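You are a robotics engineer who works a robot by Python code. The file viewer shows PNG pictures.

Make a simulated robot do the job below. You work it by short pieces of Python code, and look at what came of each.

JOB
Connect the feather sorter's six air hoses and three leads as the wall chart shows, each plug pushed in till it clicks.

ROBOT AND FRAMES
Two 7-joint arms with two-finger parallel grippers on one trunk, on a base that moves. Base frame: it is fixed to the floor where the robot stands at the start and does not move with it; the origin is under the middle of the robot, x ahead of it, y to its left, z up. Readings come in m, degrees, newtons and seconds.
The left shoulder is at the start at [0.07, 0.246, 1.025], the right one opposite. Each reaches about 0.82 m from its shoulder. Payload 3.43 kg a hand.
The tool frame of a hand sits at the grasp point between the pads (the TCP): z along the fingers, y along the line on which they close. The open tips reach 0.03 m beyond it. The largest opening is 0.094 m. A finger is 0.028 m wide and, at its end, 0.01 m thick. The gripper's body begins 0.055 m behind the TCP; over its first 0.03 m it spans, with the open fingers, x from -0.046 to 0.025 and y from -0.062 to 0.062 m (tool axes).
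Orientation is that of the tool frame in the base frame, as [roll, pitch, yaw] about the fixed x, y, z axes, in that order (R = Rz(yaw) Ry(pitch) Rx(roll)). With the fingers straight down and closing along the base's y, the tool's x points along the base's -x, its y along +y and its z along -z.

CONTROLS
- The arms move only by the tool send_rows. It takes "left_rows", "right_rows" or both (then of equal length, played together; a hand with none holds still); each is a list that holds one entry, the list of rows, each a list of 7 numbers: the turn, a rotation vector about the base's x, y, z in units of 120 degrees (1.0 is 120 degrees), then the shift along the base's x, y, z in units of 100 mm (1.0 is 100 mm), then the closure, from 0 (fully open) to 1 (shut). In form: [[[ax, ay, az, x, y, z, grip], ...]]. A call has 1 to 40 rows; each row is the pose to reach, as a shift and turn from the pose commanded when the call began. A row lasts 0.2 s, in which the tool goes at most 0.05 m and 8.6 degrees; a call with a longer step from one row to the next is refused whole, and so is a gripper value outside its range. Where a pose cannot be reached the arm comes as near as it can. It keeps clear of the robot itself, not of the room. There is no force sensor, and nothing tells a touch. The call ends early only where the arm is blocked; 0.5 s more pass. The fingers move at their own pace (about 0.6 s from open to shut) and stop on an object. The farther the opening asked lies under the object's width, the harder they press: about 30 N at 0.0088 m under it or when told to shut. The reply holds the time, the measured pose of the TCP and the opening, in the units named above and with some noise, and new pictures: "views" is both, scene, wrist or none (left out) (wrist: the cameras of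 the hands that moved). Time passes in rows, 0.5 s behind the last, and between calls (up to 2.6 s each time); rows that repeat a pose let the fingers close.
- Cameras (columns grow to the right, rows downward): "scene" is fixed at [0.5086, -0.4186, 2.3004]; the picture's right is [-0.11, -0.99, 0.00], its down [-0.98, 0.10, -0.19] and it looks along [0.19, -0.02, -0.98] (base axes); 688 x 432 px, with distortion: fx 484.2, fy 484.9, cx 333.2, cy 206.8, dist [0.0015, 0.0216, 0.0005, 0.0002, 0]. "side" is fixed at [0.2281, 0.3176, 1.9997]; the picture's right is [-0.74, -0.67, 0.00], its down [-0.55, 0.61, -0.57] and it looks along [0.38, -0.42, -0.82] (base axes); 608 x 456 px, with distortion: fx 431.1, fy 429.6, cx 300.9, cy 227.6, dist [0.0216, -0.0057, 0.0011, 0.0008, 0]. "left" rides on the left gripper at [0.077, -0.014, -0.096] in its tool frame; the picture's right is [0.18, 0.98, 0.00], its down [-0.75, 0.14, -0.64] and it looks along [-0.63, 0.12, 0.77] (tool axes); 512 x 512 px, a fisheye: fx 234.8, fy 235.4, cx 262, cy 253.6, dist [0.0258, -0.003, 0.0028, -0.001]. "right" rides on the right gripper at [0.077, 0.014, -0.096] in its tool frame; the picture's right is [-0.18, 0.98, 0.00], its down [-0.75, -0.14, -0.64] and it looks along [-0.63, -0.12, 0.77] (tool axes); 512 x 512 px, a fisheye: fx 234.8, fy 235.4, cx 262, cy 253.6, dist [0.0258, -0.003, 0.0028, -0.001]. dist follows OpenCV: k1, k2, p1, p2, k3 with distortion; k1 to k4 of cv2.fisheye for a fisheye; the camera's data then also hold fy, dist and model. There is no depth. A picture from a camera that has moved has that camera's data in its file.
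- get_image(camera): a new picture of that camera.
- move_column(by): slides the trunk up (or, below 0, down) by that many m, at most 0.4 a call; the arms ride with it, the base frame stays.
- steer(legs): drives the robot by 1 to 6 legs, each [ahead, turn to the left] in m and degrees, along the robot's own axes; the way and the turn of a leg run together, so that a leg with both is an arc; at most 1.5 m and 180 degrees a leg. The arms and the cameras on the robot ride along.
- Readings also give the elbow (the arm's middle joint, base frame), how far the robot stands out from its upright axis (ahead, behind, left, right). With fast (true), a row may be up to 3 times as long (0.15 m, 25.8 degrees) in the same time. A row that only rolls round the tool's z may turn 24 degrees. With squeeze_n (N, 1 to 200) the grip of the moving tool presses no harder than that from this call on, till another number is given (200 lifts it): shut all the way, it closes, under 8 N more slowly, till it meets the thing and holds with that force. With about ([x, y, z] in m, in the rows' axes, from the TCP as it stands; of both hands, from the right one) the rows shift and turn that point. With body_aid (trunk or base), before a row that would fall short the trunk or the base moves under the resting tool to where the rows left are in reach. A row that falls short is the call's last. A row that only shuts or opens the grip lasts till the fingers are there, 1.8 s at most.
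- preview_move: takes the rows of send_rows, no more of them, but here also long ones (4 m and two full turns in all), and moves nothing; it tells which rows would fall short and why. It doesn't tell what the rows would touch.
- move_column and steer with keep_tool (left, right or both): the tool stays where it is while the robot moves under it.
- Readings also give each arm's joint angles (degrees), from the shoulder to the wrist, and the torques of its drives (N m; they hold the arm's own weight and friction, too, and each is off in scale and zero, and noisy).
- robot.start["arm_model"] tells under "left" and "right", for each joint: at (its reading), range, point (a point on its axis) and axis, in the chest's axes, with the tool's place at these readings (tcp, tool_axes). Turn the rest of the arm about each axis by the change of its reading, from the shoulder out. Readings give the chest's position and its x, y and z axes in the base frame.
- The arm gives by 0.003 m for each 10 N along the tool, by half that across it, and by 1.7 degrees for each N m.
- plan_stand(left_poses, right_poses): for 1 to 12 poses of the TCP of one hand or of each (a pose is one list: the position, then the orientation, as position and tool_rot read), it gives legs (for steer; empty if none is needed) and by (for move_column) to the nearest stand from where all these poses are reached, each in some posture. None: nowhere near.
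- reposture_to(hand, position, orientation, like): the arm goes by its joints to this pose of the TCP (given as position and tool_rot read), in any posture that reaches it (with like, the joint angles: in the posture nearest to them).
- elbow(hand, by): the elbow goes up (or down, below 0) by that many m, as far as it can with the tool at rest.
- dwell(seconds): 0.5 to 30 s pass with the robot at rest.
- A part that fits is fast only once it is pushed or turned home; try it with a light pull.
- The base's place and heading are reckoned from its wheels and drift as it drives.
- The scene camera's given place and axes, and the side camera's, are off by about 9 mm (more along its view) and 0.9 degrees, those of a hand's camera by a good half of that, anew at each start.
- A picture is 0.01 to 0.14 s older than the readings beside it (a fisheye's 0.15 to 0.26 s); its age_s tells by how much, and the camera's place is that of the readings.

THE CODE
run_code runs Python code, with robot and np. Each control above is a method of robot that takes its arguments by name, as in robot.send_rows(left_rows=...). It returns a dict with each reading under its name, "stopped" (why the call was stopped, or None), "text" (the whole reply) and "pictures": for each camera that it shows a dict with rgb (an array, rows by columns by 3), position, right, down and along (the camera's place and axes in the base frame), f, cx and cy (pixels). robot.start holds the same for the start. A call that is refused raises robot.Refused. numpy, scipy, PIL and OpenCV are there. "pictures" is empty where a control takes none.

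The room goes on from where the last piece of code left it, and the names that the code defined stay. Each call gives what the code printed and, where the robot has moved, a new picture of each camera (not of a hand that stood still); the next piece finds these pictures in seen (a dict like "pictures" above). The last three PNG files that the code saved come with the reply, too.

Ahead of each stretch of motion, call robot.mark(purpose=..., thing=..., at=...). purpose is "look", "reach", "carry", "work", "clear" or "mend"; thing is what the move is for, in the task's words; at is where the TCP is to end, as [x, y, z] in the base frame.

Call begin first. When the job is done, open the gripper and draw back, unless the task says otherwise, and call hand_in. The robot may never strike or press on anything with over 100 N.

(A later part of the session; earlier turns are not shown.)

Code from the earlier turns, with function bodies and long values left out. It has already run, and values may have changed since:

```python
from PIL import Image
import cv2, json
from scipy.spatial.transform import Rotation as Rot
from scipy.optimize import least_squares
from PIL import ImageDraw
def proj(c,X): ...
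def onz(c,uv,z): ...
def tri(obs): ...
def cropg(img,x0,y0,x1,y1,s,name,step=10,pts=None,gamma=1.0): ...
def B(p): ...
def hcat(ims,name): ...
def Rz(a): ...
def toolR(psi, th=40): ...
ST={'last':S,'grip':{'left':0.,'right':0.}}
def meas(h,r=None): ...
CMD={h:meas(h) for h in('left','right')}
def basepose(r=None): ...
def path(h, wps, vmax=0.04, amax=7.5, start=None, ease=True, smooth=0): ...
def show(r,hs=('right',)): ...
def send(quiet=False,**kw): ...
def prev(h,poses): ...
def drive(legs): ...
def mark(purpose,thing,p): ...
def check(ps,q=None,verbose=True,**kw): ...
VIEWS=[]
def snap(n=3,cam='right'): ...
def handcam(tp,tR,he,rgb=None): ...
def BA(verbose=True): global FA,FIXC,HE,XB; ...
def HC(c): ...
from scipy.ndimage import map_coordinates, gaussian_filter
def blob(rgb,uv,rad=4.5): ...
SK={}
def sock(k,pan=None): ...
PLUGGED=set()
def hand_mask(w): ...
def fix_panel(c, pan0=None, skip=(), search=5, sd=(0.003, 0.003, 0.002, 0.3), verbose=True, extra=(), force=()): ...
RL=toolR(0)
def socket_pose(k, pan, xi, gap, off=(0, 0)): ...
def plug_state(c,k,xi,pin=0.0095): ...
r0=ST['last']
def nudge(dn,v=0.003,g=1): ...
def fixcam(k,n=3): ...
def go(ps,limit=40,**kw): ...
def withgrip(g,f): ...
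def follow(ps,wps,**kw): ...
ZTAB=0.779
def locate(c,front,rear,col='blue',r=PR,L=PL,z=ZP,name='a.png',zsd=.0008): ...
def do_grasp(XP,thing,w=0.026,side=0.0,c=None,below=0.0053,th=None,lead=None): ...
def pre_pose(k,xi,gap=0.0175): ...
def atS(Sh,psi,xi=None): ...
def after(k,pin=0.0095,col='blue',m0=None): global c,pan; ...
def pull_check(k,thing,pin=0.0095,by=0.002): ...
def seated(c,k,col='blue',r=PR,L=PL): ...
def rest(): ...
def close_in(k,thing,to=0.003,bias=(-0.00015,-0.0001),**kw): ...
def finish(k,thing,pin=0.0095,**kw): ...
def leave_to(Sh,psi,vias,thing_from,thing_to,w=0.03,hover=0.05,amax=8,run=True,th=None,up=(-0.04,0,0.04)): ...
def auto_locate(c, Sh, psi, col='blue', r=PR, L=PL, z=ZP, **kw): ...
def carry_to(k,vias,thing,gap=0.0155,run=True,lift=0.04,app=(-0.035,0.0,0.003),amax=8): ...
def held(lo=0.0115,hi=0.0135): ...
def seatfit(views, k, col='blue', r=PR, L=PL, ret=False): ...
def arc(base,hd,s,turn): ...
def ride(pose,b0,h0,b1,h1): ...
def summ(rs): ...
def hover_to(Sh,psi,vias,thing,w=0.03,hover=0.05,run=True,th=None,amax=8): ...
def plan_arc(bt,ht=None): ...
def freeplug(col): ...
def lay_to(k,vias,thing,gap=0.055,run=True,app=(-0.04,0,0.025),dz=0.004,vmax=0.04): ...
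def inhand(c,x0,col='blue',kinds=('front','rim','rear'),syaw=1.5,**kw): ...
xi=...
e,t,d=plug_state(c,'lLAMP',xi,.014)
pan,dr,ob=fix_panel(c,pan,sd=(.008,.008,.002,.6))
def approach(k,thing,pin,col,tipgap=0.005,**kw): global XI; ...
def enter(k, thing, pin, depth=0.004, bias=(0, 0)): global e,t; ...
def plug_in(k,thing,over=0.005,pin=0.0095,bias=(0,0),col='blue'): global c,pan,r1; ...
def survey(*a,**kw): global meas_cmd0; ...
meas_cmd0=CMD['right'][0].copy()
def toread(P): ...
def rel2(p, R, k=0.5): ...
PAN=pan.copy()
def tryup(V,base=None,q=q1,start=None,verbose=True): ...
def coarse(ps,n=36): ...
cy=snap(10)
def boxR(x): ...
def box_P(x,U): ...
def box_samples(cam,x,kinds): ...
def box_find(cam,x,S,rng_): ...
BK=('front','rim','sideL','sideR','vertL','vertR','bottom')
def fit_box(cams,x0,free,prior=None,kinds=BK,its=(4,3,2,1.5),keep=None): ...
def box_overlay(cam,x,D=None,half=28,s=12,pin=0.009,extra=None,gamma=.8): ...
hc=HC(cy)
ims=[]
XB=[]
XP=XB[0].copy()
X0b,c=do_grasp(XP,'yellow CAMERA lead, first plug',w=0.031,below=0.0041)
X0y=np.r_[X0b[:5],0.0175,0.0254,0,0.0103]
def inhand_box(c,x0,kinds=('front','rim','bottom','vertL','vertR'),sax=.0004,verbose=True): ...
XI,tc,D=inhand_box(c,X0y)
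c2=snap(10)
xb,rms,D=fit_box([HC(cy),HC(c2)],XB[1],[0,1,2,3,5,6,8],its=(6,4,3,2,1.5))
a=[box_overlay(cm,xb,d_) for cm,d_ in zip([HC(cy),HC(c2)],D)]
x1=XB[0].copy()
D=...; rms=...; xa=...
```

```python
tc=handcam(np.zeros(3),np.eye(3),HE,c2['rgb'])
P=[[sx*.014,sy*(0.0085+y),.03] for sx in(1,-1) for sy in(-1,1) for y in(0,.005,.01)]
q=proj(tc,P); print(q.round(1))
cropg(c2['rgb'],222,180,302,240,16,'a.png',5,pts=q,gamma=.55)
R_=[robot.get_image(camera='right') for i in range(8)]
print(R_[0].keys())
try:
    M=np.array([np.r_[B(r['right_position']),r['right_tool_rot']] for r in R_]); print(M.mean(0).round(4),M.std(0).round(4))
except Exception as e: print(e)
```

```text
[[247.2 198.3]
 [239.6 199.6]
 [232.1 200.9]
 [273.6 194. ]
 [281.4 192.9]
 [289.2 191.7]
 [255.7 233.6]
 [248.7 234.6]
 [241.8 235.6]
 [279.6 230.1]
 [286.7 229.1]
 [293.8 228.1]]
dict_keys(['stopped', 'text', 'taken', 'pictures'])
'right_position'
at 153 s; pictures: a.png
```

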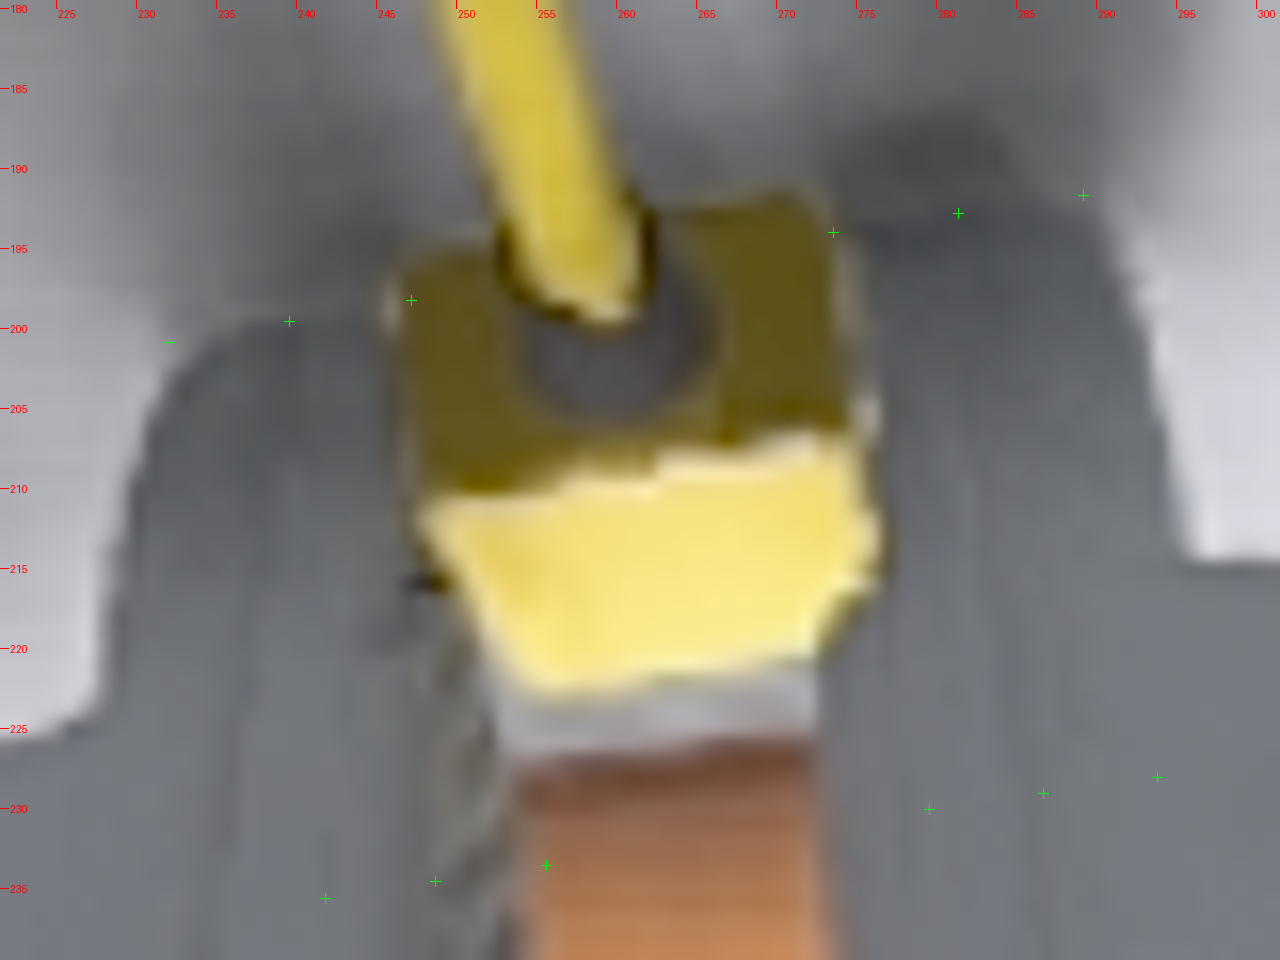

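```python
X0y=np.array([0.0308,0,-0.0272,0,0,0.0174,0.0251,0,0.0104])
XI,tc,D=inhand_box(c2,X0y,sax=1e-5)
p0,R0=CMD['right']; b1,h1=basepose()
up=[(p0+[0,0.005,0.04],R0,1,0.025),(np.array([0.72,-0.44,1.05]),toolR(-60,45),1),(np.array([0.67,-0.44,1.30]),toolR(0,55),1),(np.array([0.615,b1[1]+0.26,1.41]),toolR(60,62),1)]
psC=path('right',up,smooth=1.2); rs=check(psC); summ(rs)
if prev('right',psC):
    mark('carry','yellow CAMERA lead',psC[-1][0]); go(psC,quiet=True); rest(); show(ST['last']); c=snap(); inhand_box(c,X0y,sax=1e-5)
    ims=[]
    for k in('side','scene'):
        f_=fixcam(k,4); q=proj(f_,CMD['right'][0])[0]; x0,y0=max(int(q[0])-90,0),max(int(q[1])-70,0)
        ims.append(cropg(f_['rgb'],x0,y0,x0+160,y0+160,4.5,None,20))
    hcat(ims,'a.png')
```

```text
in hand [ 30.8    0.01 -27.25] yaw 0.03 pitch 0.48 roll -0.32 rms 0.29
sim ok True end q [ 153.  -18. -119.   82.  119. -120.  -12.] el [ 0.28 -0.46  1.28] clear 0.05 ('hand', 'bench')
    min [  80.  -20. -136.   82.   78. -120.  -12.] max [153.   5. -87. 111. 119. -88.  99.]
preview 24 every row is in reach
t 158.8 stopped None base [ 0.1055 -0.6391] 89.99 cz 1.0231 out [0.417, 0.272, 0.314, 0.542]
right p [ 0.614  -0.3781  1.4107] err [-1.   0.9  0.7] [-0.06  0.09 -0.12] w 0.017 q [150.8, -17.1, -122.8, 81.7, 124.2, -123.1, -10.6] el [ 0.29 -0.45  1.28] tq [5.36, -1.98, -2.48, -5.99, 0.76, 0.89, 0.01]
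in hand [ 30.8   -0.04 -27.35] yaw 0.06 pitch 0.06 roll -0.0 rms 0.31
at 163 s; pictures: scene, right, side, a.png
```

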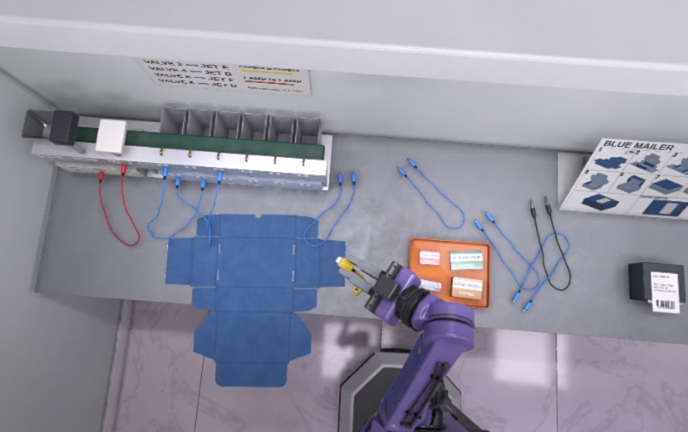

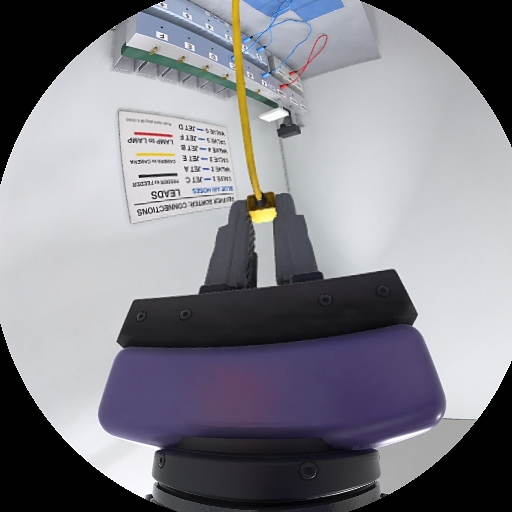

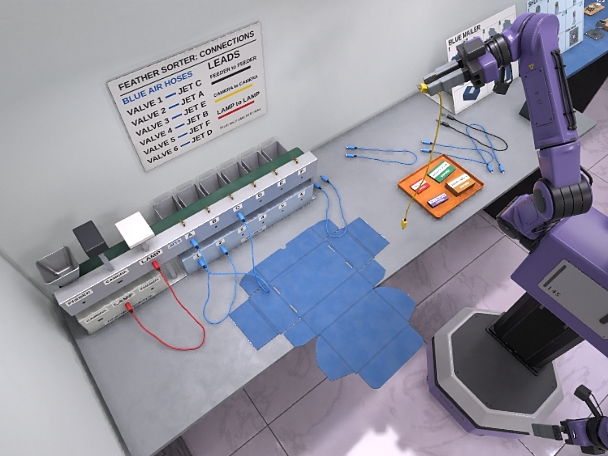

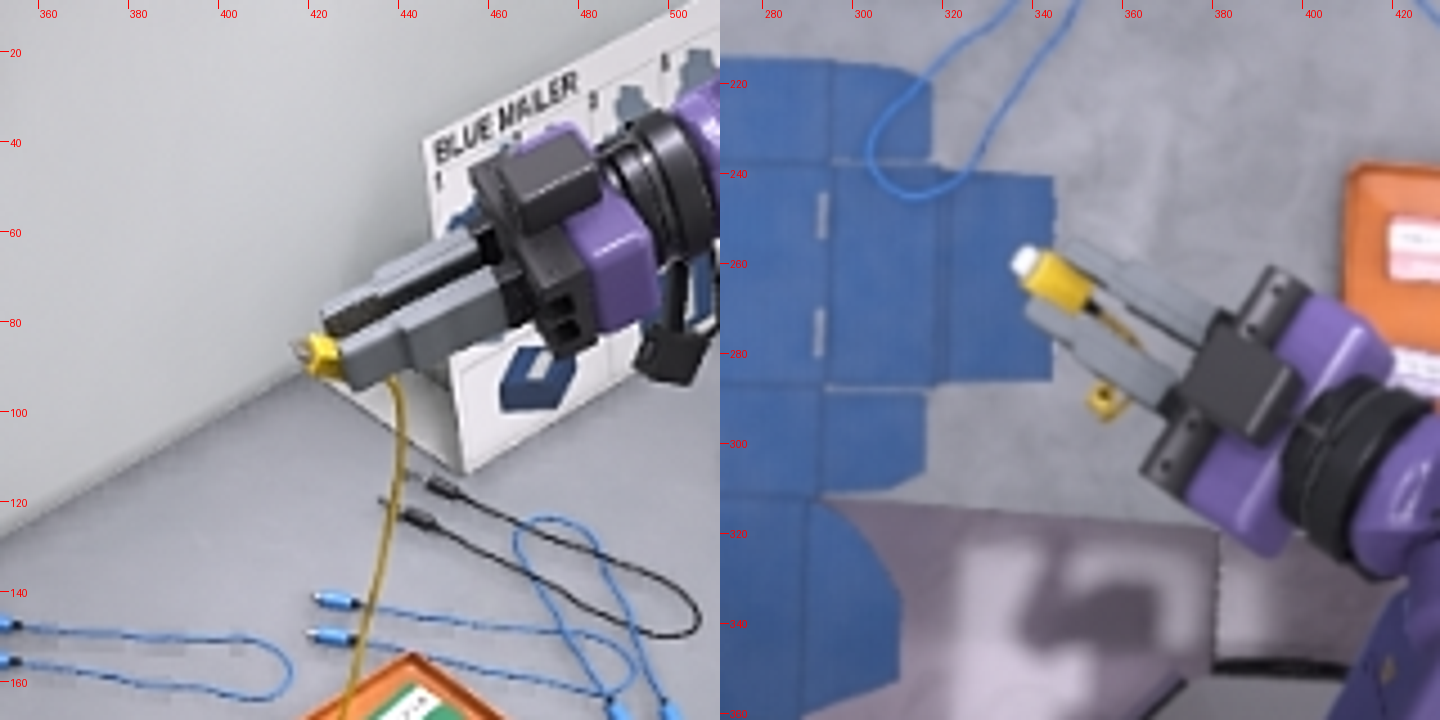

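```python
fs_={k:fixcam(k,10) for k in('side','scene')}
print(tri([(fs_['side'],(404,224)),(fs_['scene'],(356,291))]))
tp,tR=meas('right')
def toolpts(P): return tp+np.array(P)@tR.T
def hand_over(f_,dp,xi_,half=16,s=22,pin=0.009):
    ctr=proj(f_,toolpts([[0,0,0.03]])+dp)[0]; x0,y0=int(ctr[0]-half),int(ctr[1]-half)
    im=cropg(f_['rgb'],x0,y0,x0+2*half,y0+2*half,s,None,5); dr=ImageDraw.Draw(im); T=lambda q:[((u-x0+.5)*s,(v-y0+.5)*s) for u,v in q]
    L=lambda P,cl:dr.line(T(proj(f_,toolpts(P)+dp)),fill=cl); w=ST['last']['right_grip_width']/2
    for sy in(-1,1):
        L([[-.014,sy*w,-.02],[-.014,sy*w,.03],[-.014,sy*(w+.01),.03],[-.014,sy*(w+.01),.0]],'lime'); L([[-.014,sy*(w+.01),.03],[.014,sy*(w+.01),.03],[.014,sy*(w+.01),0]],'lime')
    ring=[(-1,-1),(1,-1),(1,1),(-1,1),(-1,-1)]
    for a in(0,-1): L(box_P(xi_,[(a,i,j) for i,j in ring])@RL,'red')
    for i,j in ring[:4]: L(box_P(xi_,[(0,i,j),(-1,i,j)])@RL,'red')
    L((xi_[:3]+np.array([(pin,i*.006,j*.00225) for i,j in ring])@boxR(xi_).T)@RL,'magenta')
    return im
Pt,e_=tri([(fs_['side'],(417.6,86.5)),(fs_['scene'],(336.7,258.8))]); print(Pt,e_)
tipm=toolpts([(XI[:3]+[0.009,0,0])@RL])[0]; dp=Pt-tipm; print(dp)
hcat([hand_over(fs_[k],dp,XI) for k in('side','scene')],'a.png')
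```

```text
(array([ 0.593 , -0.3965,  0.8748]), [array([0.4, 0.1]), array([-0.2, -0.4])])
[ 0.6387 -0.3311  1.3987] [array([0.2, 0.1]), array([-0.1, -0.3])]
[ 0.001   0.0063 -0.0016]
at 163 s; pictures: a.png
```

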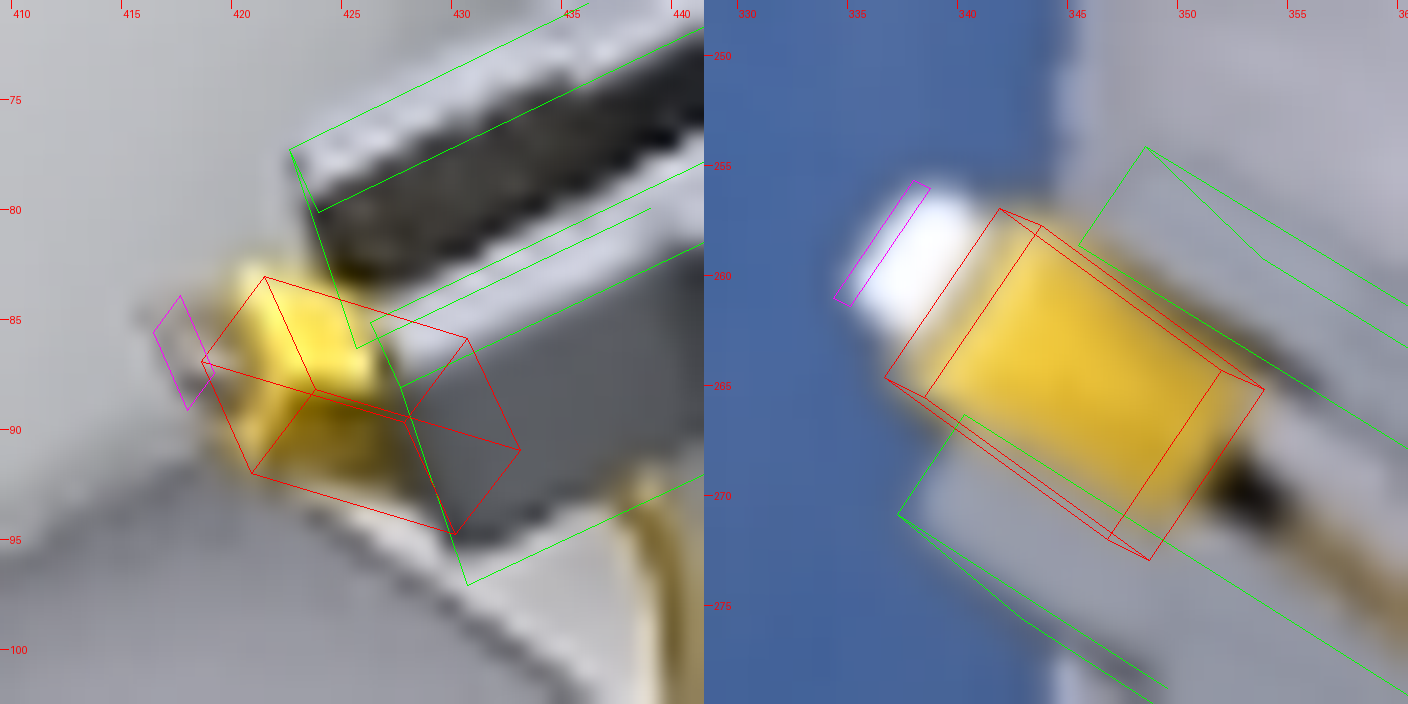

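```python
X0y[0]=0.0313; XI,tc,D=inhand_box(c,X0y,sax=1e-5)
mark('carry','yellow CAMERA lead',[0.614,0.26,1.41]); drive([[0.64,0]])
ok=lay_to('lCAMERA',[([0.595,0.205,1.275],55,52),([0.665,0.44,1.05],30,40)],'yellow CAMERA lead, first plug to lower CAMERA socket')
def survey_box(k,X0,pin=0.009,**kw):
    global pan,xi,c,e,t,r0,meas_cmd0
    meas_cmd0=CMD['right'][0].copy(); c=snap(); r0=ST['last']
    pan,dr,ob=fix_panel(c,skip=(k,),**kw); xi,tc,D=inhand_box(c,X0,sax=1e-5); e,t,d=plug_state(c,k,xi,pin)
    Rr=Rz(pan[3]).T@c['tRc']@RL.T@boxR(xi); print('roll',round(np.degrees(Rr[2,1]),2))
    a=box_overlay(tc,xi,D[0],half=28,s=11,pin=pin,extra=proj(handcam(c['tp'],c['tRc'],HE),sock(k,pan)))
    hcat([cropg(c['rgb'],20,90,500,330,2.5,None,20,pts=[o[2] for o in ob]),a],'a.png')
if ok: survey_box('lCAMERA',X0y,search=13,sd=(.008,.008,.002,.6))
```

```text
in hand [ 31.3   -0.1  -27.52] yaw 0.09 pitch 0.13 roll 0.0 rms 0.33
t 167.1 stopped None base [0.0994 0.0046] 89.69 cz 1.0216 out [0.418, 0.272, 0.314, 0.542]
right p [0.6128 0.2664 1.4105] err [0. 0. 0.] [0. 0. 0.] w 0.017 q [145.5, -13.2, -130.8, 81.6, 137.3, -132.4, -5.1] el [0.31 0.22 1.27] tq [6.75, -2.23, -2.83, -5.08, 0.72, 0.91, -0.02]
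sim ok True end q [  73.   19. -113.   52.  124.  -77.   50.] el [0.47 0.33 0.96] clear 0.026 ('hand', 'sorter')
    min [  71.  -20. -138.   52.  124. -138.  -19.] max [ 144.   19. -112.  120.  137.  -77.   50.]
preview 23 every row is in reach
t 173.3 stopped None base [0.0994 0.0041] 89.69 cz 1.0252 out [0.547, 0.272, 0.315, 0.747]
right p [0.8206 0.4883 0.8618] err [-1.1 -3.1  1.2] [0.32 0.36 0.05] w 0.017 q [70.9, 5.2, -111.2, 70.4, 124.1, -79.2, 45.8] el [0.4  0.35 0.94] tq [17.32, 3.48, -7.69, 4.15, -0.2, 0.44, -0.03]
pan [0.901  0.1874 0.8348 5.5125] dr [0.51 0.01] {'B': (-0.0, -0.0), 'lFEEDER': (0.0, 0.0)}
in hand [ 31.3   -0.14 -27.55] yaw 0.03 pitch 2.03 roll 0.15 rms 0.33
lCAMERA shoulder [-20.24 -16.    -0.85] tip [-11.3  -17.01  -0.62] yaw/pitch [-6.44  1.51]
roll 0.97
at 173 s; pictures: scene, right, left, side, a.png
```

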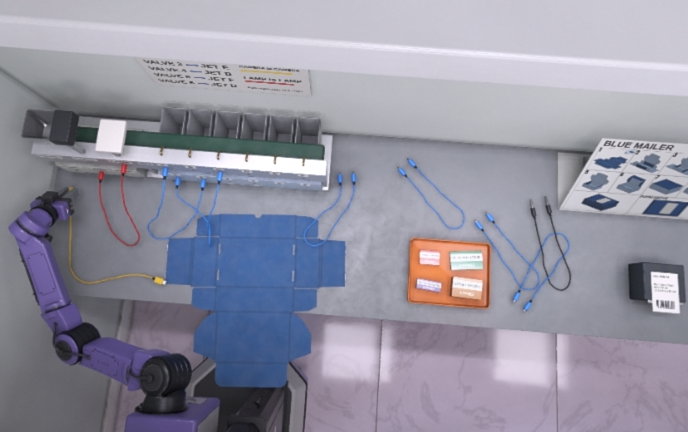

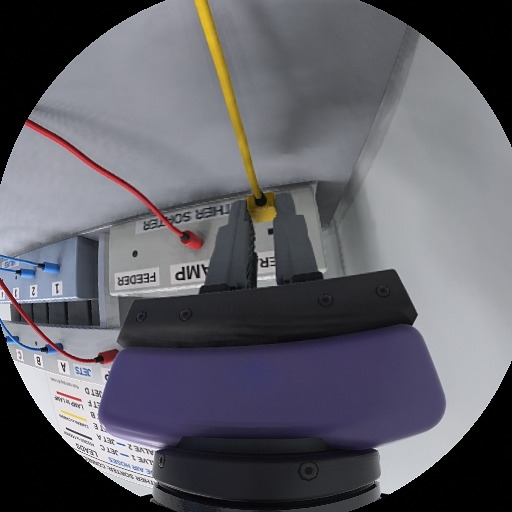

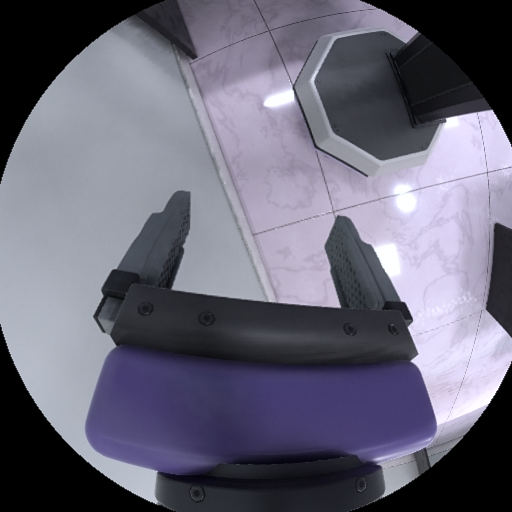

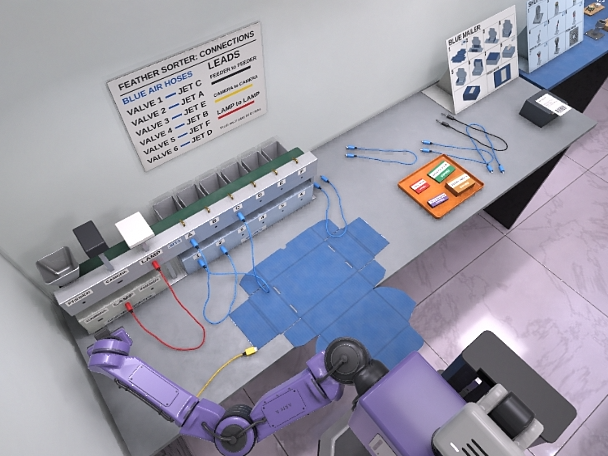

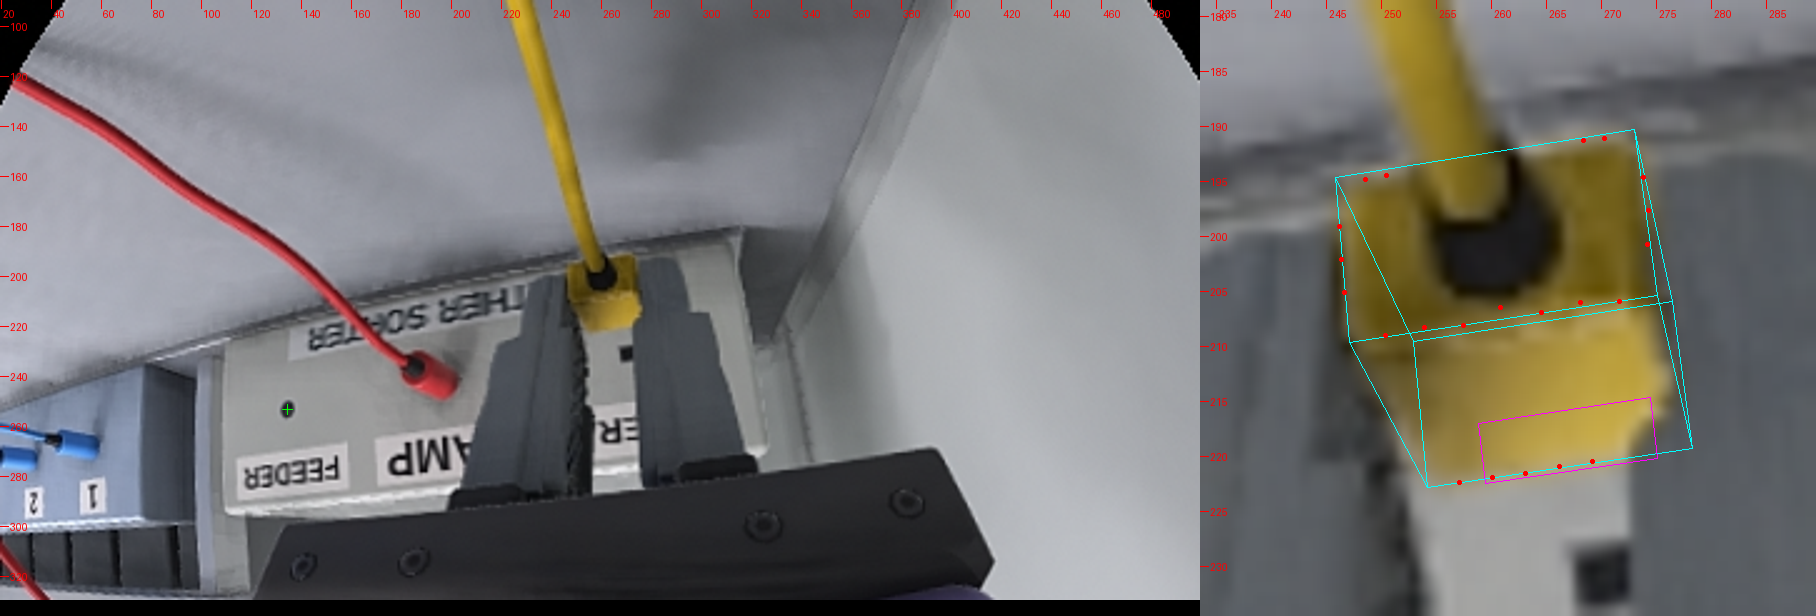

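```python
good=[]
for i,v in enumerate(VIEWS):
    if 'pan' in v:
        o=((HC(v)['position']-v['pan'][:3])@Rz(v['pan'][3])); print(i,v['pan'].round(4),o.round(3),len(v['ob']),[x_[0] for x_ in v['ob']],round(v['w'],4))
```

```text
7 [ 0.9027  0.178   0.8285 -0.228 ] [-0.263  0.063  0.143] 16 ['V1', 'V2', 'B', 'V3', 'C', 'V4', 'D', 'V5', 'E', 'F', 'lFEEDER', 'lLAMP', 'lCAMERA', 'uLAMP', 'uCAMERA', 'uFEEDER'] 0.0125
8 [ 0.9042  0.1783  0.8279 -0.4269] [-0.178  0.014  0.056] 7 ['V2', 'V3', 'V4', 'D', 'V5', 'E', 'lFEEDER'] 0.0125
9 [ 0.9048  0.1788  0.8282 -0.3972] [-0.162  0.012  0.057] 8 ['V2', 'V3', 'V4', 'D', 'V5', 'E', 'lFEEDER', 'uLAMP'] 0.0124
10 [ 0.9022  0.1782  0.8292 -0.3522] [-0.159  0.012  0.058] 8 ['V2', 'V3', 'V4', 'D', 'V5', 'E', 'lFEEDER', 'uLAMP'] 0.0124
11 [ 0.9022  0.1782  0.8291 -0.3823] [-0.159  0.013  0.056] 8 ['V2', 'V3', 'V4', 'D', 'V5', 'E', 'lFEEDER', 'uLAMP'] 0.0124
12 [ 0.9025  0.1779  0.8297 -0.352 ] [-0.16   0.013  0.055] 8 ['V2', 'V3', 'V4', 'D', 'V5', 'E', 'lFEEDER', 'uLAMP'] 0.0124
15 [ 0.9017  0.1782  0.8299 -0.2283] [-0.177 -0.148  0.173] 10 ['A', 'V2', 'B', 'V3', 'V4', 'D', 'V5', 'E', 'V6', 'F'] 0.0121
16 [ 0.905   0.1784  0.8298 -0.3706] [-0.161 -0.147  0.173] 10 ['A', 'V2', 'B', 'V3', 'V4', 'D', 'V5', 'E', 'V6', 'F'] 0.0122
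17 [ 0.9025  0.1784  0.8299 -0.3592] [-0.159 -0.147  0.173] 10 ['A', 'V2', 'B', 'V3', 'V4', 'D', 'V5', 'E', 'V6', 'F'] 0.0122
18 [ 0.9024  0.1784  0.8297 -0.3298] [-0.159 -0.147  0.17 ] 10 ['A', 'V2', 'B', 'V3', 'V4', 'D', 'V5', 'E', 'V6', 'F'] 0.0122
21 [ 0.9052  0.1781  0.8301 -0.4208] [-0.179 -0.069  0.058] 7 ['V3', 'V4', 'V5', 'E', 'V6', 'F', 'uLAMP'] 0.0123
22 [ 0.9036  0.1781  0.83   -0.4331] [-0.177 -0.069  0.058] 7 ['V3', 'V4', 'V5', 'E', 'V6', 'F', 'uLAMP'] 0.0123
23 [ 0.9026  0.1791  0.8284 -0.4139] [-0.171 -0.067  0.059] 6 ['V3', 'V4', 'V5', 'E', 'V6', 'F'] 0.0123
24 [ 0.9024  0.1799  0.8309 -0.2868] [-0.157 -0.069  0.061] 5 ['V3', 'V5', 'E', 'V6', 'F'] 0.012
25 [ 0.9027  0.1798  0.8307 -0.4134] [-0.158 -0.069  0.059] 5 ['V3', 'V5', 'E', 'V6', 'F'] 0.012
28 [ 0.9022  0.1792  0.8278 -0.374 ] [-0.176  0.013  0.169] 11 ['B', 'V3', 'V4', 'D', 'V5', 'E', 'V6', 'lFEEDER', 'lLAMP', 'uLAMP', 'uCAMERA'] 0.0123
29 [ 0.9027  0.1786  0.8297 -0.2283] [-0.159  0.011  0.17 ] 8 ['B', 'V3', 'V4', 'D', 'E', 'lFEEDER', 'lLAMP', 'uLAMP'] 0.0123
30 [ 0.9027  0.1786  0.8295 -0.3611] [-0.16   0.012  0.168] 8 ['B', 'V3', 'V4', 'D', 'E', 'lFEEDER', 'lLAMP', 'uLAMP'] 0.0122
31 [ 0.9038  0.1793  0.8283 -0.2662] [-0.218  0.017  0.222] 5 ['lFEEDER', 'lLAMP', 'lCAMERA', 'uLAMP', 'uFEEDER'] 0.0305
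36 [ 0.904   0.1703  0.829  -0.8401] [-0.218  0.256  0.059] 5 ['B', 'V3', 'lFEEDER', 'lLAMP', 'lCAMERA'] 0.0125
37 [ 0.9027  0.171   0.8291 -0.9096] [-0.177  0.253  0.057] 3 ['B', 'lFEEDER', 'lCAMERA'] 0.0125
38 [ 0.9028  0.1719  0.8299 -0.8082] [-0.157  0.255  0.06 ] 3 ['B', 'lFEEDER', 'lCAMERA'] 0.0125
39 [ 0.9019  0.1717  0.8299 -1.0151] [-0.158  0.254  0.058] 3 ['B', 'lFEEDER', 'lCAMERA'] 0.0125
44 [ 0.9029  0.1692  0.8298 -0.9449] [-0.177  0.129  0.168] 8 ['B', 'V3', 'V4', 'D', 'lFEEDER', 'lCAMERA', 'uCAMERA', 'uFEEDER'] 0.0129
45 [ 0.9027  0.1697  0.83   -1.0033] [-0.16   0.131  0.172] 7 ['B', 'V3', 'V4', 'lFEEDER', 'lCAMERA', 'uCAMERA', 'uFEEDER'] 0.0129
46 [ 0.9029  0.1699  0.829  -0.9086] [-0.161  0.131  0.169] 7 ['B', 'V3', 'V4', 'lFEEDER', 'lCAMERA', 'uCAMERA', 'uFEEDER'] 0.0129
47 [ 0.9029  0.1699  0.829  -0.9078] [-0.161  0.131  0.169] 7 ['B', 'V3', 'V4', 'lFEEDER', 'lCAMERA', 'uCAMERA', 'uFEEDER'] 0.0129
53 [0.901  0.1874 0.8348 5.5125] [-0.176  0.335  0.058] 2 ['B', 'lFEEDER'] 0.017
at 173 s; pictures: none, as the robot has not moved
```

```python
MS=2000; MV0,MV1,MZ0,MZ1=-0.48,0.39,-0.055,0.175
mv,mz=np.meshgrid(MV1-np.arange(int((MV1-MV0)*MS))/MS,MZ1-np.arange(int((MZ1-MZ0)*MS))/MS)
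def pcam(c,pan=None,tRc=None):
    pan=c['pan'] if pan is None else pan; tRc=c['tRc'] if tRc is None else tRc; Rp=Rz(pan[3])
    return handcam((c['tp']-pan[:3])@Rp,Rp.T@tRc,HE,c['rgb'])
def badmask(c):
    f=c['rgb'].astype(float); mx=f.max(2); sat=(mx-f.min(2))/np.maximum(mx,1)
    m=((sat>0.42)&(mx>50)).astype(np.uint8); m=cv2.dilate(m,np.ones((5,5),np.uint8))
    m|=cv2.dilate(hand_mask(c['w']),np.ones((7,7),np.uint8)); m[185:230,243:283]=1
    yy,xx=np.mgrid[:512,:512]; m[np.hypot(xx-262,yy-254)>272]=1; m[:3]=m[-3:]=1; m[:,:3]=m[:,-3:]=1
    return m
def rect(c,cam,V,Z,bm=None):
    P=np.stack([0*V,V,Z],-1).reshape(-1,3); q=proj(cam,P).astype(np.float32); X,Y=q[:,0].reshape(V.shape),q[:,1].reshape(V.shape)
    g=cv2.remap(c['rgb'].astype(np.float32).mean(2),X,Y,cv2.INTER_CUBIC); bm=badmask(c) if bm is None else bm
    ok=cv2.remap(1-bm,X,Y,cv2.INTER_NEAREST,borderValue=0)
    res_=np.minimum(np.hypot(np.gradient(X,axis=1),np.gradient(Y,axis=1)),np.hypot(np.gradient(X,axis=0),np.gradient(Y,axis=0)))
    return g,ok,res_
use=[7,8,10,11,12,15,17,18,21,22,23,25,28,29,30,31,36,37,38,39,44,45,46,47]
Gs=[];Ws=[]
for i in use:
    v=VIEWS[i]; g,ok,rs_=rect(v,pcam(v),mv,mz); w=ok.astype(np.float32)
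    bg=gaussian_filter(g*w,24)/np.maximum(gaussian_filter(w,24),1e-3); Gs.append(g/np.maximum(bg,1)); Ws.append(w*rs_**4)
Gs=np.array(Gs);Ws=np.array(Ws); o=np.argsort(Gs,0); Gs_=np.take_along_axis(Gs,o,0); Ws_=np.cumsum(np.take_along_axis(Ws,o,0),0)
med=np.take_along_axis(Gs_,(Ws_>=Ws_[-1]/2).argmax(0)[None],0)[0]; w2=Ws*(np.abs(Gs-med)<0.15); MOS=((w2*Gs).sum(0)/np.maximum(w2.sum(0),1e-12)).astype(np.float32); MOK=w2.sum(0)>1e-5
im=Image.fromarray(np.clip(MOS*150,0,255).astype(np.uint8)).convert('RGB'); d=ImageDraw.Draw(im)
for a in np.arange(-0.45,0.39,0.05): d.line([(MV1-a)*MS,0,(MV1-a)*MS,8],fill='red'); d.text(((MV1-a)*MS+2,8),'%d'%round(a*1e3),fill='red')
for b in np.arange(-0.04,0.17,0.02): d.line([0,(MZ1-b)*MS,8,(MZ1-b)*MS],fill='red'); d.text((10,(MZ1-b)*MS-5),'%d'%round(b*1e3),fill='red')
im.save('a.png')
```

```text
at 173 s; pictures: a.png
```

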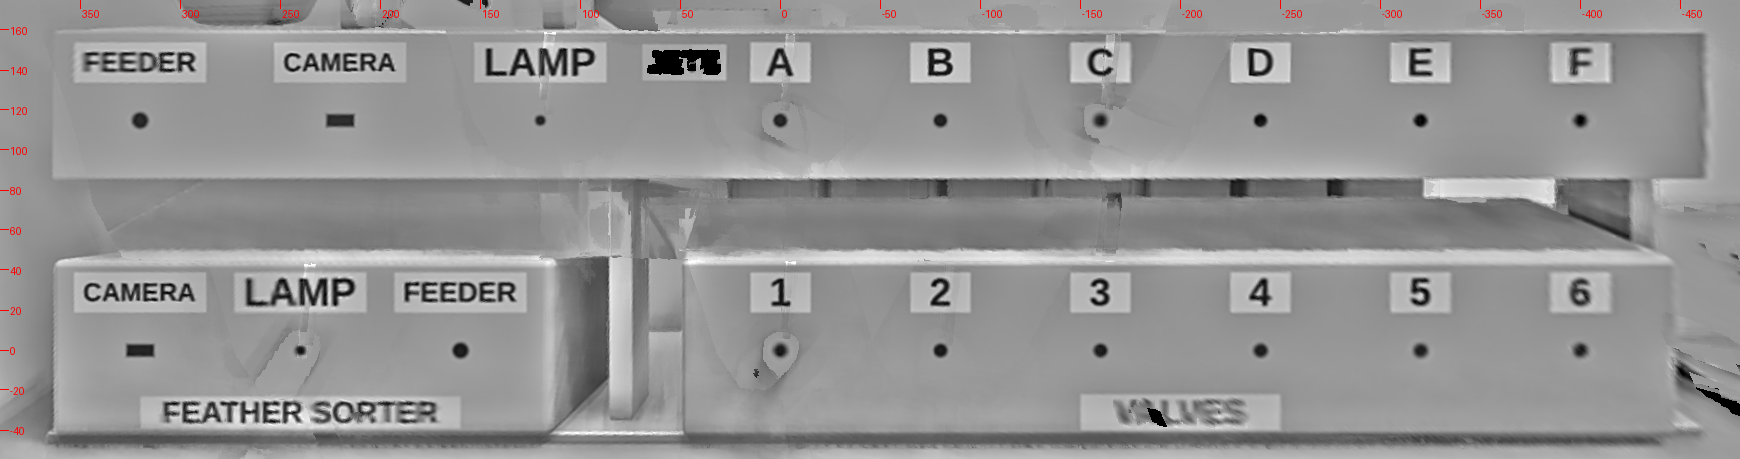

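```python
LAB={}
for k,(v_,z_) in SK.items():
    if len(k)<=2: LAB['t'+k]=(v_,z_+0.029,0.011,0.009)
    else:
        for j,dv in enumerate((0.02,0,-0.02)): LAB['t%s%d'%(k,j)]=(v_+dv,z_+0.029,0.0105,0.009)
for j,dv in enumerate((0.06,0.036,0.012,-0.012,-0.036,-0.06)): LAB['fs%d'%j]=(0.24+dv,-0.031,0.012,0.0065)
LOFF=0.0
def label_obs(c,pan,tRc,search=0.003,minq=0.8):
    cam=pcam(c,pan,tRc); bm=badmask(c); out=[]; s_=int(search*MS)
    for k,(v_,z_,hw,hh) in LAB.items():
        dist=np.linalg.norm(cam['position']-[0,v_,z_]); cosi=-cam['position'][0]/dist
        if dist>0.36 or cosi<0.45: continue
        i0,j0=int(round((MZ1-z_)*MS)),int(round((MV1-v_)*MS)); a,b=int(hh*MS),int(hw*MS)
        sl=np.s_[i0-a:i0+a+1,j0-b:j0+b+1]; big=np.s_[max(i0-a-s_,0):i0+a+s_+1,max(j0-b-s_,0):j0+b+s_+1]
        if big[0].start!=i0-a-s_ or big[1].start!=j0-b-s_ or i0+a+s_+1>MOS.shape[0]: continue
        g,ok,rs_=rect(c,cam,mv[sl],mz[sl],bm)
        if ok.mean()<0.7: continue
        M=gaussian_filter(MOS[big],0.8); okf=ok.astype(np.float32)
        R_=cv2.matchTemplate(M,g.astype(np.float32),cv2.TM_CCOEFF_NORMED,mask=okf); R_=np.nan_to_num(R_,posinf=0,neginf=0)
        i,j=np.unravel_index(R_.argmax(),R_.shape)
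        if R_[i,j]<minq or not(0<i<2*s_ and 0<j<2*s_): continue
        H=np.array([[R_[i+1,j]+R_[i-1,j]-2*R_[i,j],(R_[i+1,j+1]+R_[i-1,j-1]-R_[i+1,j-1]-R_[i-1,j+1])/4],[0,R_[i,j+1]+R_[i,j-1]-2*R_[i,j]]]); H[1,0]=H[0,1]
        dd=-np.linalg.solve(H,[(R_[i+1,j]-R_[i-1,j])/2,(R_[i,j+1]-R_[i,j-1])/2])
        if np.abs(dd).max()>1.2: continue
        di,dj=i-s_+dd[0],j-s_+dd[1]; V,Z=mv[i0,j0],mz[i0,j0]
        out.append((k,np.array([-LOFF,V-dj/MS,Z-di/MS]),proj(cam,[0,V,Z])[0]))
    return out
def solve_pan(c,ob,pan0,sd,sig=None,pan=None,dr=(0,0)):
    cam=lambda dr: handcam(c['tp'],Rot.from_rotvec([dr[0],dr[1],0],degrees=True).as_matrix()@c['tR'],HE)
    sg=np.array([0.15 if o[0] in SK else 0.25 for o in ob])[:,None]
    def res(p):
        X=p[:3]+np.array([o[1] for o in ob])@Rz(p[3]).T
        return np.r_[((proj(cam(p[4:]),X)-np.array([o[2] for o in ob]))/sg).ravel(),(p[:4]-pan0)/sd,p[4:]/.2]
    s=least_squares(res,np.r_[pan0 if pan is None else pan,dr],loss='soft_l1',x_scale=[1e-3]*3+[1]*3)
    return s.x[:4],s.x[4:],res(s.x)[:2*len(ob)].reshape(-1,2)*sg
for i in (8,11,18,22,28,30,31,36,37,39,44,46):
    v=VIEWS[i]; lo=label_obs(v,v['pan'],v['tRc']); p_,d_,rr=solve_pan(v,lo,v['pan'],np.array([.005,.005,.003,.5]))
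    tR2=Rot.from_rotvec([*d_,0],degrees=True).as_matrix()@v['tR']; sh=RL.T@[0.032,0,-0.026]
    a=(v['tp']+v['tRc']@sh-v['pan'][:3])@Rz(v['pan'][3]); b=(v['tp']+tR2@sh-p_[:3])@Rz(p_[3])
    print(i,len(lo),'rms',rr.std().round(2),'diff mm',((b-a)*1e3).round(2),'yaw',(p_[3]-v['pan'][3]).round(2))
```

```text
8 13 rms 0.03 diff mm [ 0.02 -0.04 -0.02] yaw -0.0
11 12 rms 0.02 diff mm [-0.02 -0.02 -0.01] yaw -0.0
18 10 rms 0.04 diff mm [-0.04 -0.01  0.02] yaw -0.02
22 10 rms 0.04 diff mm [-0.12 -0.01  0.04] yaw -0.01
28 19 rms 0.03 diff mm [0.02 0.02 0.01] yaw -0.0
30 18 rms 0.03 diff mm [ 0.04  0.01 -0.02] yaw -0.0
31 8 rms 0.05 diff mm [ 0.11  0.36 -0.05] yaw 0.11
36 7 rms 0.05 diff mm [-0.09  0.21  0.09] yaw 0.02
37 11 rms 0.06 diff mm [-0.08  0.01  0.01] yaw -0.01
39 12 rms 0.05 diff mm [0.03 0.02 0.02] yaw 0.03
44 23 rms 0.04 diff mm [-0.12 -0.09  0.03] yaw -0.02
46 23 rms 0.04 diff mm [ 0.   -0.01  0.  ] yaw -0.0
at 173 s; pictures: none, as the robot has not moved
```

```python
fix_panel_old=fix_panel
def fix_panel(c,pan0=None,skip=(),search=5,sd=(.003,.003,.002,.3),verbose=True,extra=(),force=()):
    pan0=(PAN if pan0 is None else pan0).copy(); pan=pan0.copy(); dr=np.zeros(2); sd=np.array(sd)
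    TR=lambda dr:Rot.from_rotvec([dr[0],dr[1],0],degrees=True).as_matrix()@c['tR']
    m=cv2.dilate(hand_mask(c['w']),np.ones((7,7),np.uint8))
    for it,sr in enumerate((0.012 if search>6 else 0.005,0.004,0.002)):
        ob=label_obs(c,pan,TR(dr),sr,0.8 if it<2 else 0.88)
        if it==2:
            cam=handcam(c['tp'],TR(dr),HE)
            for k in SK:
                if k in PLUGGED or k in skip: continue
                X=sock(k,pan); q=proj(cam,X)[0]; dist=np.linalg.norm(X-cam['position'])
                if not(16<q[0]<495 and 16<q[1]<495) or np.hypot(q[0]-262,q[1]-254)>262 or m[int(q[1]),int(q[0])] or dist>0.42: continue
                rad={'lCAMERA':.0085,'uCAMERA':.0085,'lLAMP':.0025,'uLAMP':.003}.get(k,.0035)*236/dist+1.3
                uv,ql=blob(c['rgb'],q,min(rad,11.5))
                if uv is None or ql[0]<45 or np.linalg.norm(uv-q)>1.0: continue
                px=c['rgb'][int(round(uv[1])),int(round(uv[0]))].astype(int)
                if px.max()-px.min()<=45: ob.append((k,np.array([0,*SK[k]]),uv))
        if len(ob)<2: print('too few landmarks',it); break
        pan,dr,rr=solve_pan(c,ob,pan0,sd,pan=pan,dr=dr)
    if verbose: print('pan',pan.round(4),'dr',dr.round(2),len(ob),'rms',rr.std().round(2),[o[0] for o in ob])
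    c['pan']=pan; c['tRc']=TR(dr); c['ob']=ob
    return pan,dr,ob
survey_box('lCAMERA',X0y,search=13,sd=(.008,.008,.002,.6))
```

```text
pan [ 0.9043  0.1689  0.8298 -0.9818] dr [-0.02  0.01] 6 rms 0.04 ['tlFEEDER0', 'tlFEEDER1', 'tlFEEDER2', 'fs3', 'fs5', 'lFEEDER']
in hand [ 31.3   -0.11 -27.52] yaw 0.01 pitch 2.08 roll 0.17 rms 0.33
lCAMERA shoulder [-58.14  -2.     4.21] tip [-49.15  -2.     4.46] yaw/pitch [0.03 1.57]
roll 0.46
at 173 s; pictures: a.png
```

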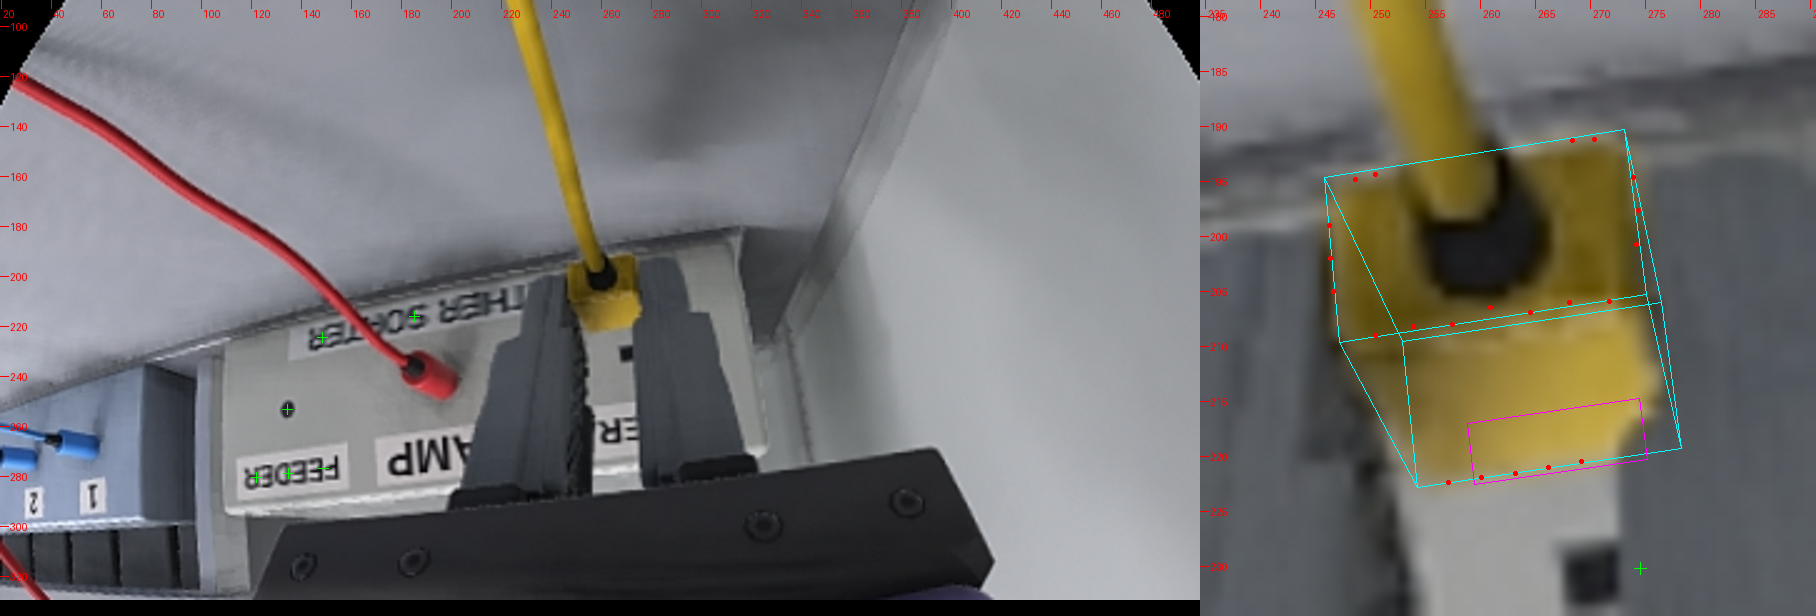

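```python
PAN=pan.copy()
xr=XI.copy(); xr[4]=0.2
ims=[box_overlay(handcam(np.zeros(3),RL,HE,v['rgb']),xr,None,half=20,s=13,gamma=.7) for v in(c2,VIEWS[-3],c)]
hcat(ims,'a.png')
for v in(c2,VIEWS[-3],c):
    g=v['rgb'].astype(float); print(g[190:228,251].mean(1).round().astype(int)); 
print()
for v in(c2,VIEWS[-3],c):
    g=v['rgb'].astype(float); print(g[186:228,268].mean(1).round().astype(int)); 
```

```text
[ 52  47  46  47  54  34  23  25  26  25  27  26  25  26  27  28  29  28  28  28  36 132 147 148 152 157 142 116  93  73  55  55  63  60  60  64  48  44]
[214 213 212 218 179  93  47  46  51  58  57  56  54  53  50  45  39  37  32  30  37 144 168 168 171 174 144 107 126 129  94  79  90 101 104  92  63  55]
[ 85  91  85  87 103  73  58  62  63  64  64  62  59  56  57  53  49  44  46  49  53  44  53  59  64  68  62  69  66  54  41  32  50  48  46  44  36  33]

[ 64  56  54  51  49  46  37  23  26  26  25  26  26  26  26  27  28  28  28  26  31  43 109 183 174 171 173 175 178 180 182 184 184 188 189 172 134 113 110 101  46  32]
[198 199 197 199 204 179 100  68  69  71  72  65  51  52  51  45  42  42  44  47  44  49 116 198 208 204 205 208 210 211 215 216 218 221 222 207 189 190 192 192 193 191]
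[103  59  66  82 105 113  80  52  53  57  63  63  56  59  60  56  54  55  56  56  81  97 111 119 110 110 113 115 115 119 121 122 124 128 133 131 135 136 136 137 140 144]
at 173 s; pictures: a.png
```

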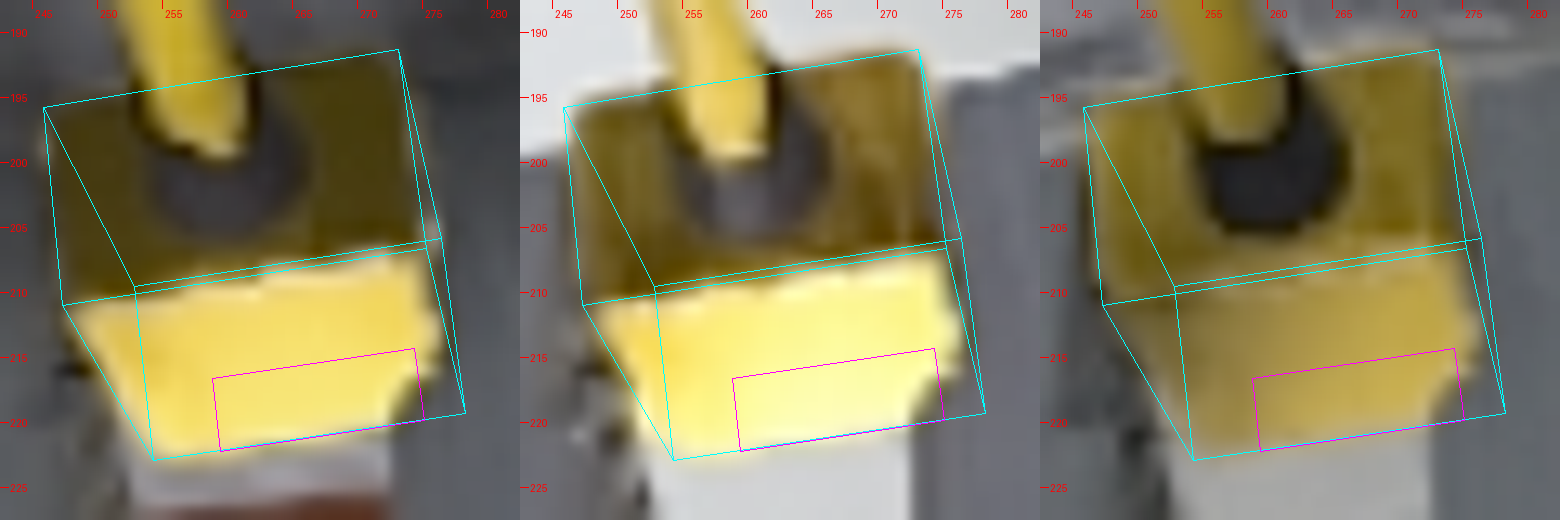

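```python
XIY=xr.copy()
def survey_box(k,xi_,pin=0.009,**kw):
    global pan,xi,c,e,t,r0,meas_cmd0
    meas_cmd0=CMD['right'][0].copy(); c=snap(); r0=ST['last']
    pan,dr,ob=fix_panel(c,skip=(k,),**kw); xf,tc,D=inhand_box(c,xi_,sax=1e-5); xi=xi_.copy(); e,t,d=plug_state(c,k,xi,pin)
    Rr=Rz(pan[3]).T@c['tRc']@RL.T@boxR(xi); print('roll',round(np.degrees(Rr[2,1]),2))
    S=sock(k,pan)+np.array([[0,0,0]]+[[0,i*.0069,j*.0032] for i in(-1,1) for j in(-1,1)])@Rz(pan[3]).T
    a=box_overlay(tc,xi,None,half=28,s=11,pin=pin,extra=proj(handcam(c['tp'],c['tRc'],HE),S))
    hcat([cropg(c['rgb'],20,90,500,330,2.5,None,20,pts=[o[2] for o in ob]),a],'a.png')
def approach_box(k,thing,pin=0.009,tipgap=0.005,**kw):
    pt,Rt_=socket_pose(k,pan,xi,pin+tipgap); pc=pt+(CMD['right'][0]-c['tp']); Rc=Rt_@c['tRc'].T@CMD['right'][1]
    n=Rz(pan[3])[:,0]
    ps=path('right',[(pc-n*0.012,Rc,1,0.016),(pc,Rc,1,0.008)],ease=False)
    mark('carry',thing,pt); r=send(right=ps,quiet=True); rest(); show(ST['last']); survey_box(k,xi,pin,**kw)
xi=XIY.copy()
approach_box('lCAMERA','yellow CAMERA lead, first plug to lower CAMERA socket')
```

```text
t 174.9 stopped None base [0.0994 0.0041] 89.69 cz 1.0217 out [0.549, 0.272, 0.314, 0.791]
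right p [0.8637 0.4886 0.8561] err [-2.1 -4.3 -0.1] [0.14 0.07 0.18] w 0.017 q [72.5, 14.4, -111.1, 58.3, 122.8, -76.7, 47.7] el [0.45 0.34 0.95] tq [16.41, 3.41, -6.89, 4.24, -0.2, 0.44, 0.01]
pan [ 0.9042  0.1685  0.8289 -0.9974] dr [-0.05  0.03] 9 rms 0.05 ['tlFEEDER0', 'tlFEEDER1', 'tlFEEDER2', 'tlLAMP1', 'tlLAMP2', 'tuLAMP2', 'fs3', 'fs5', 'lFEEDER']
in hand [ 31.3   -0.12 -27.34] yaw 0.05 pitch 2.08 roll 0.15 rms 0.23
lCAMERA shoulder [-14.8   -0.84  -0.3 ] tip [-5.8  -0.82 -0.26] yaw/pitch [0.15 0.27]
roll -0.2
at 175 s; pictures: scene, right, side, a.png
```

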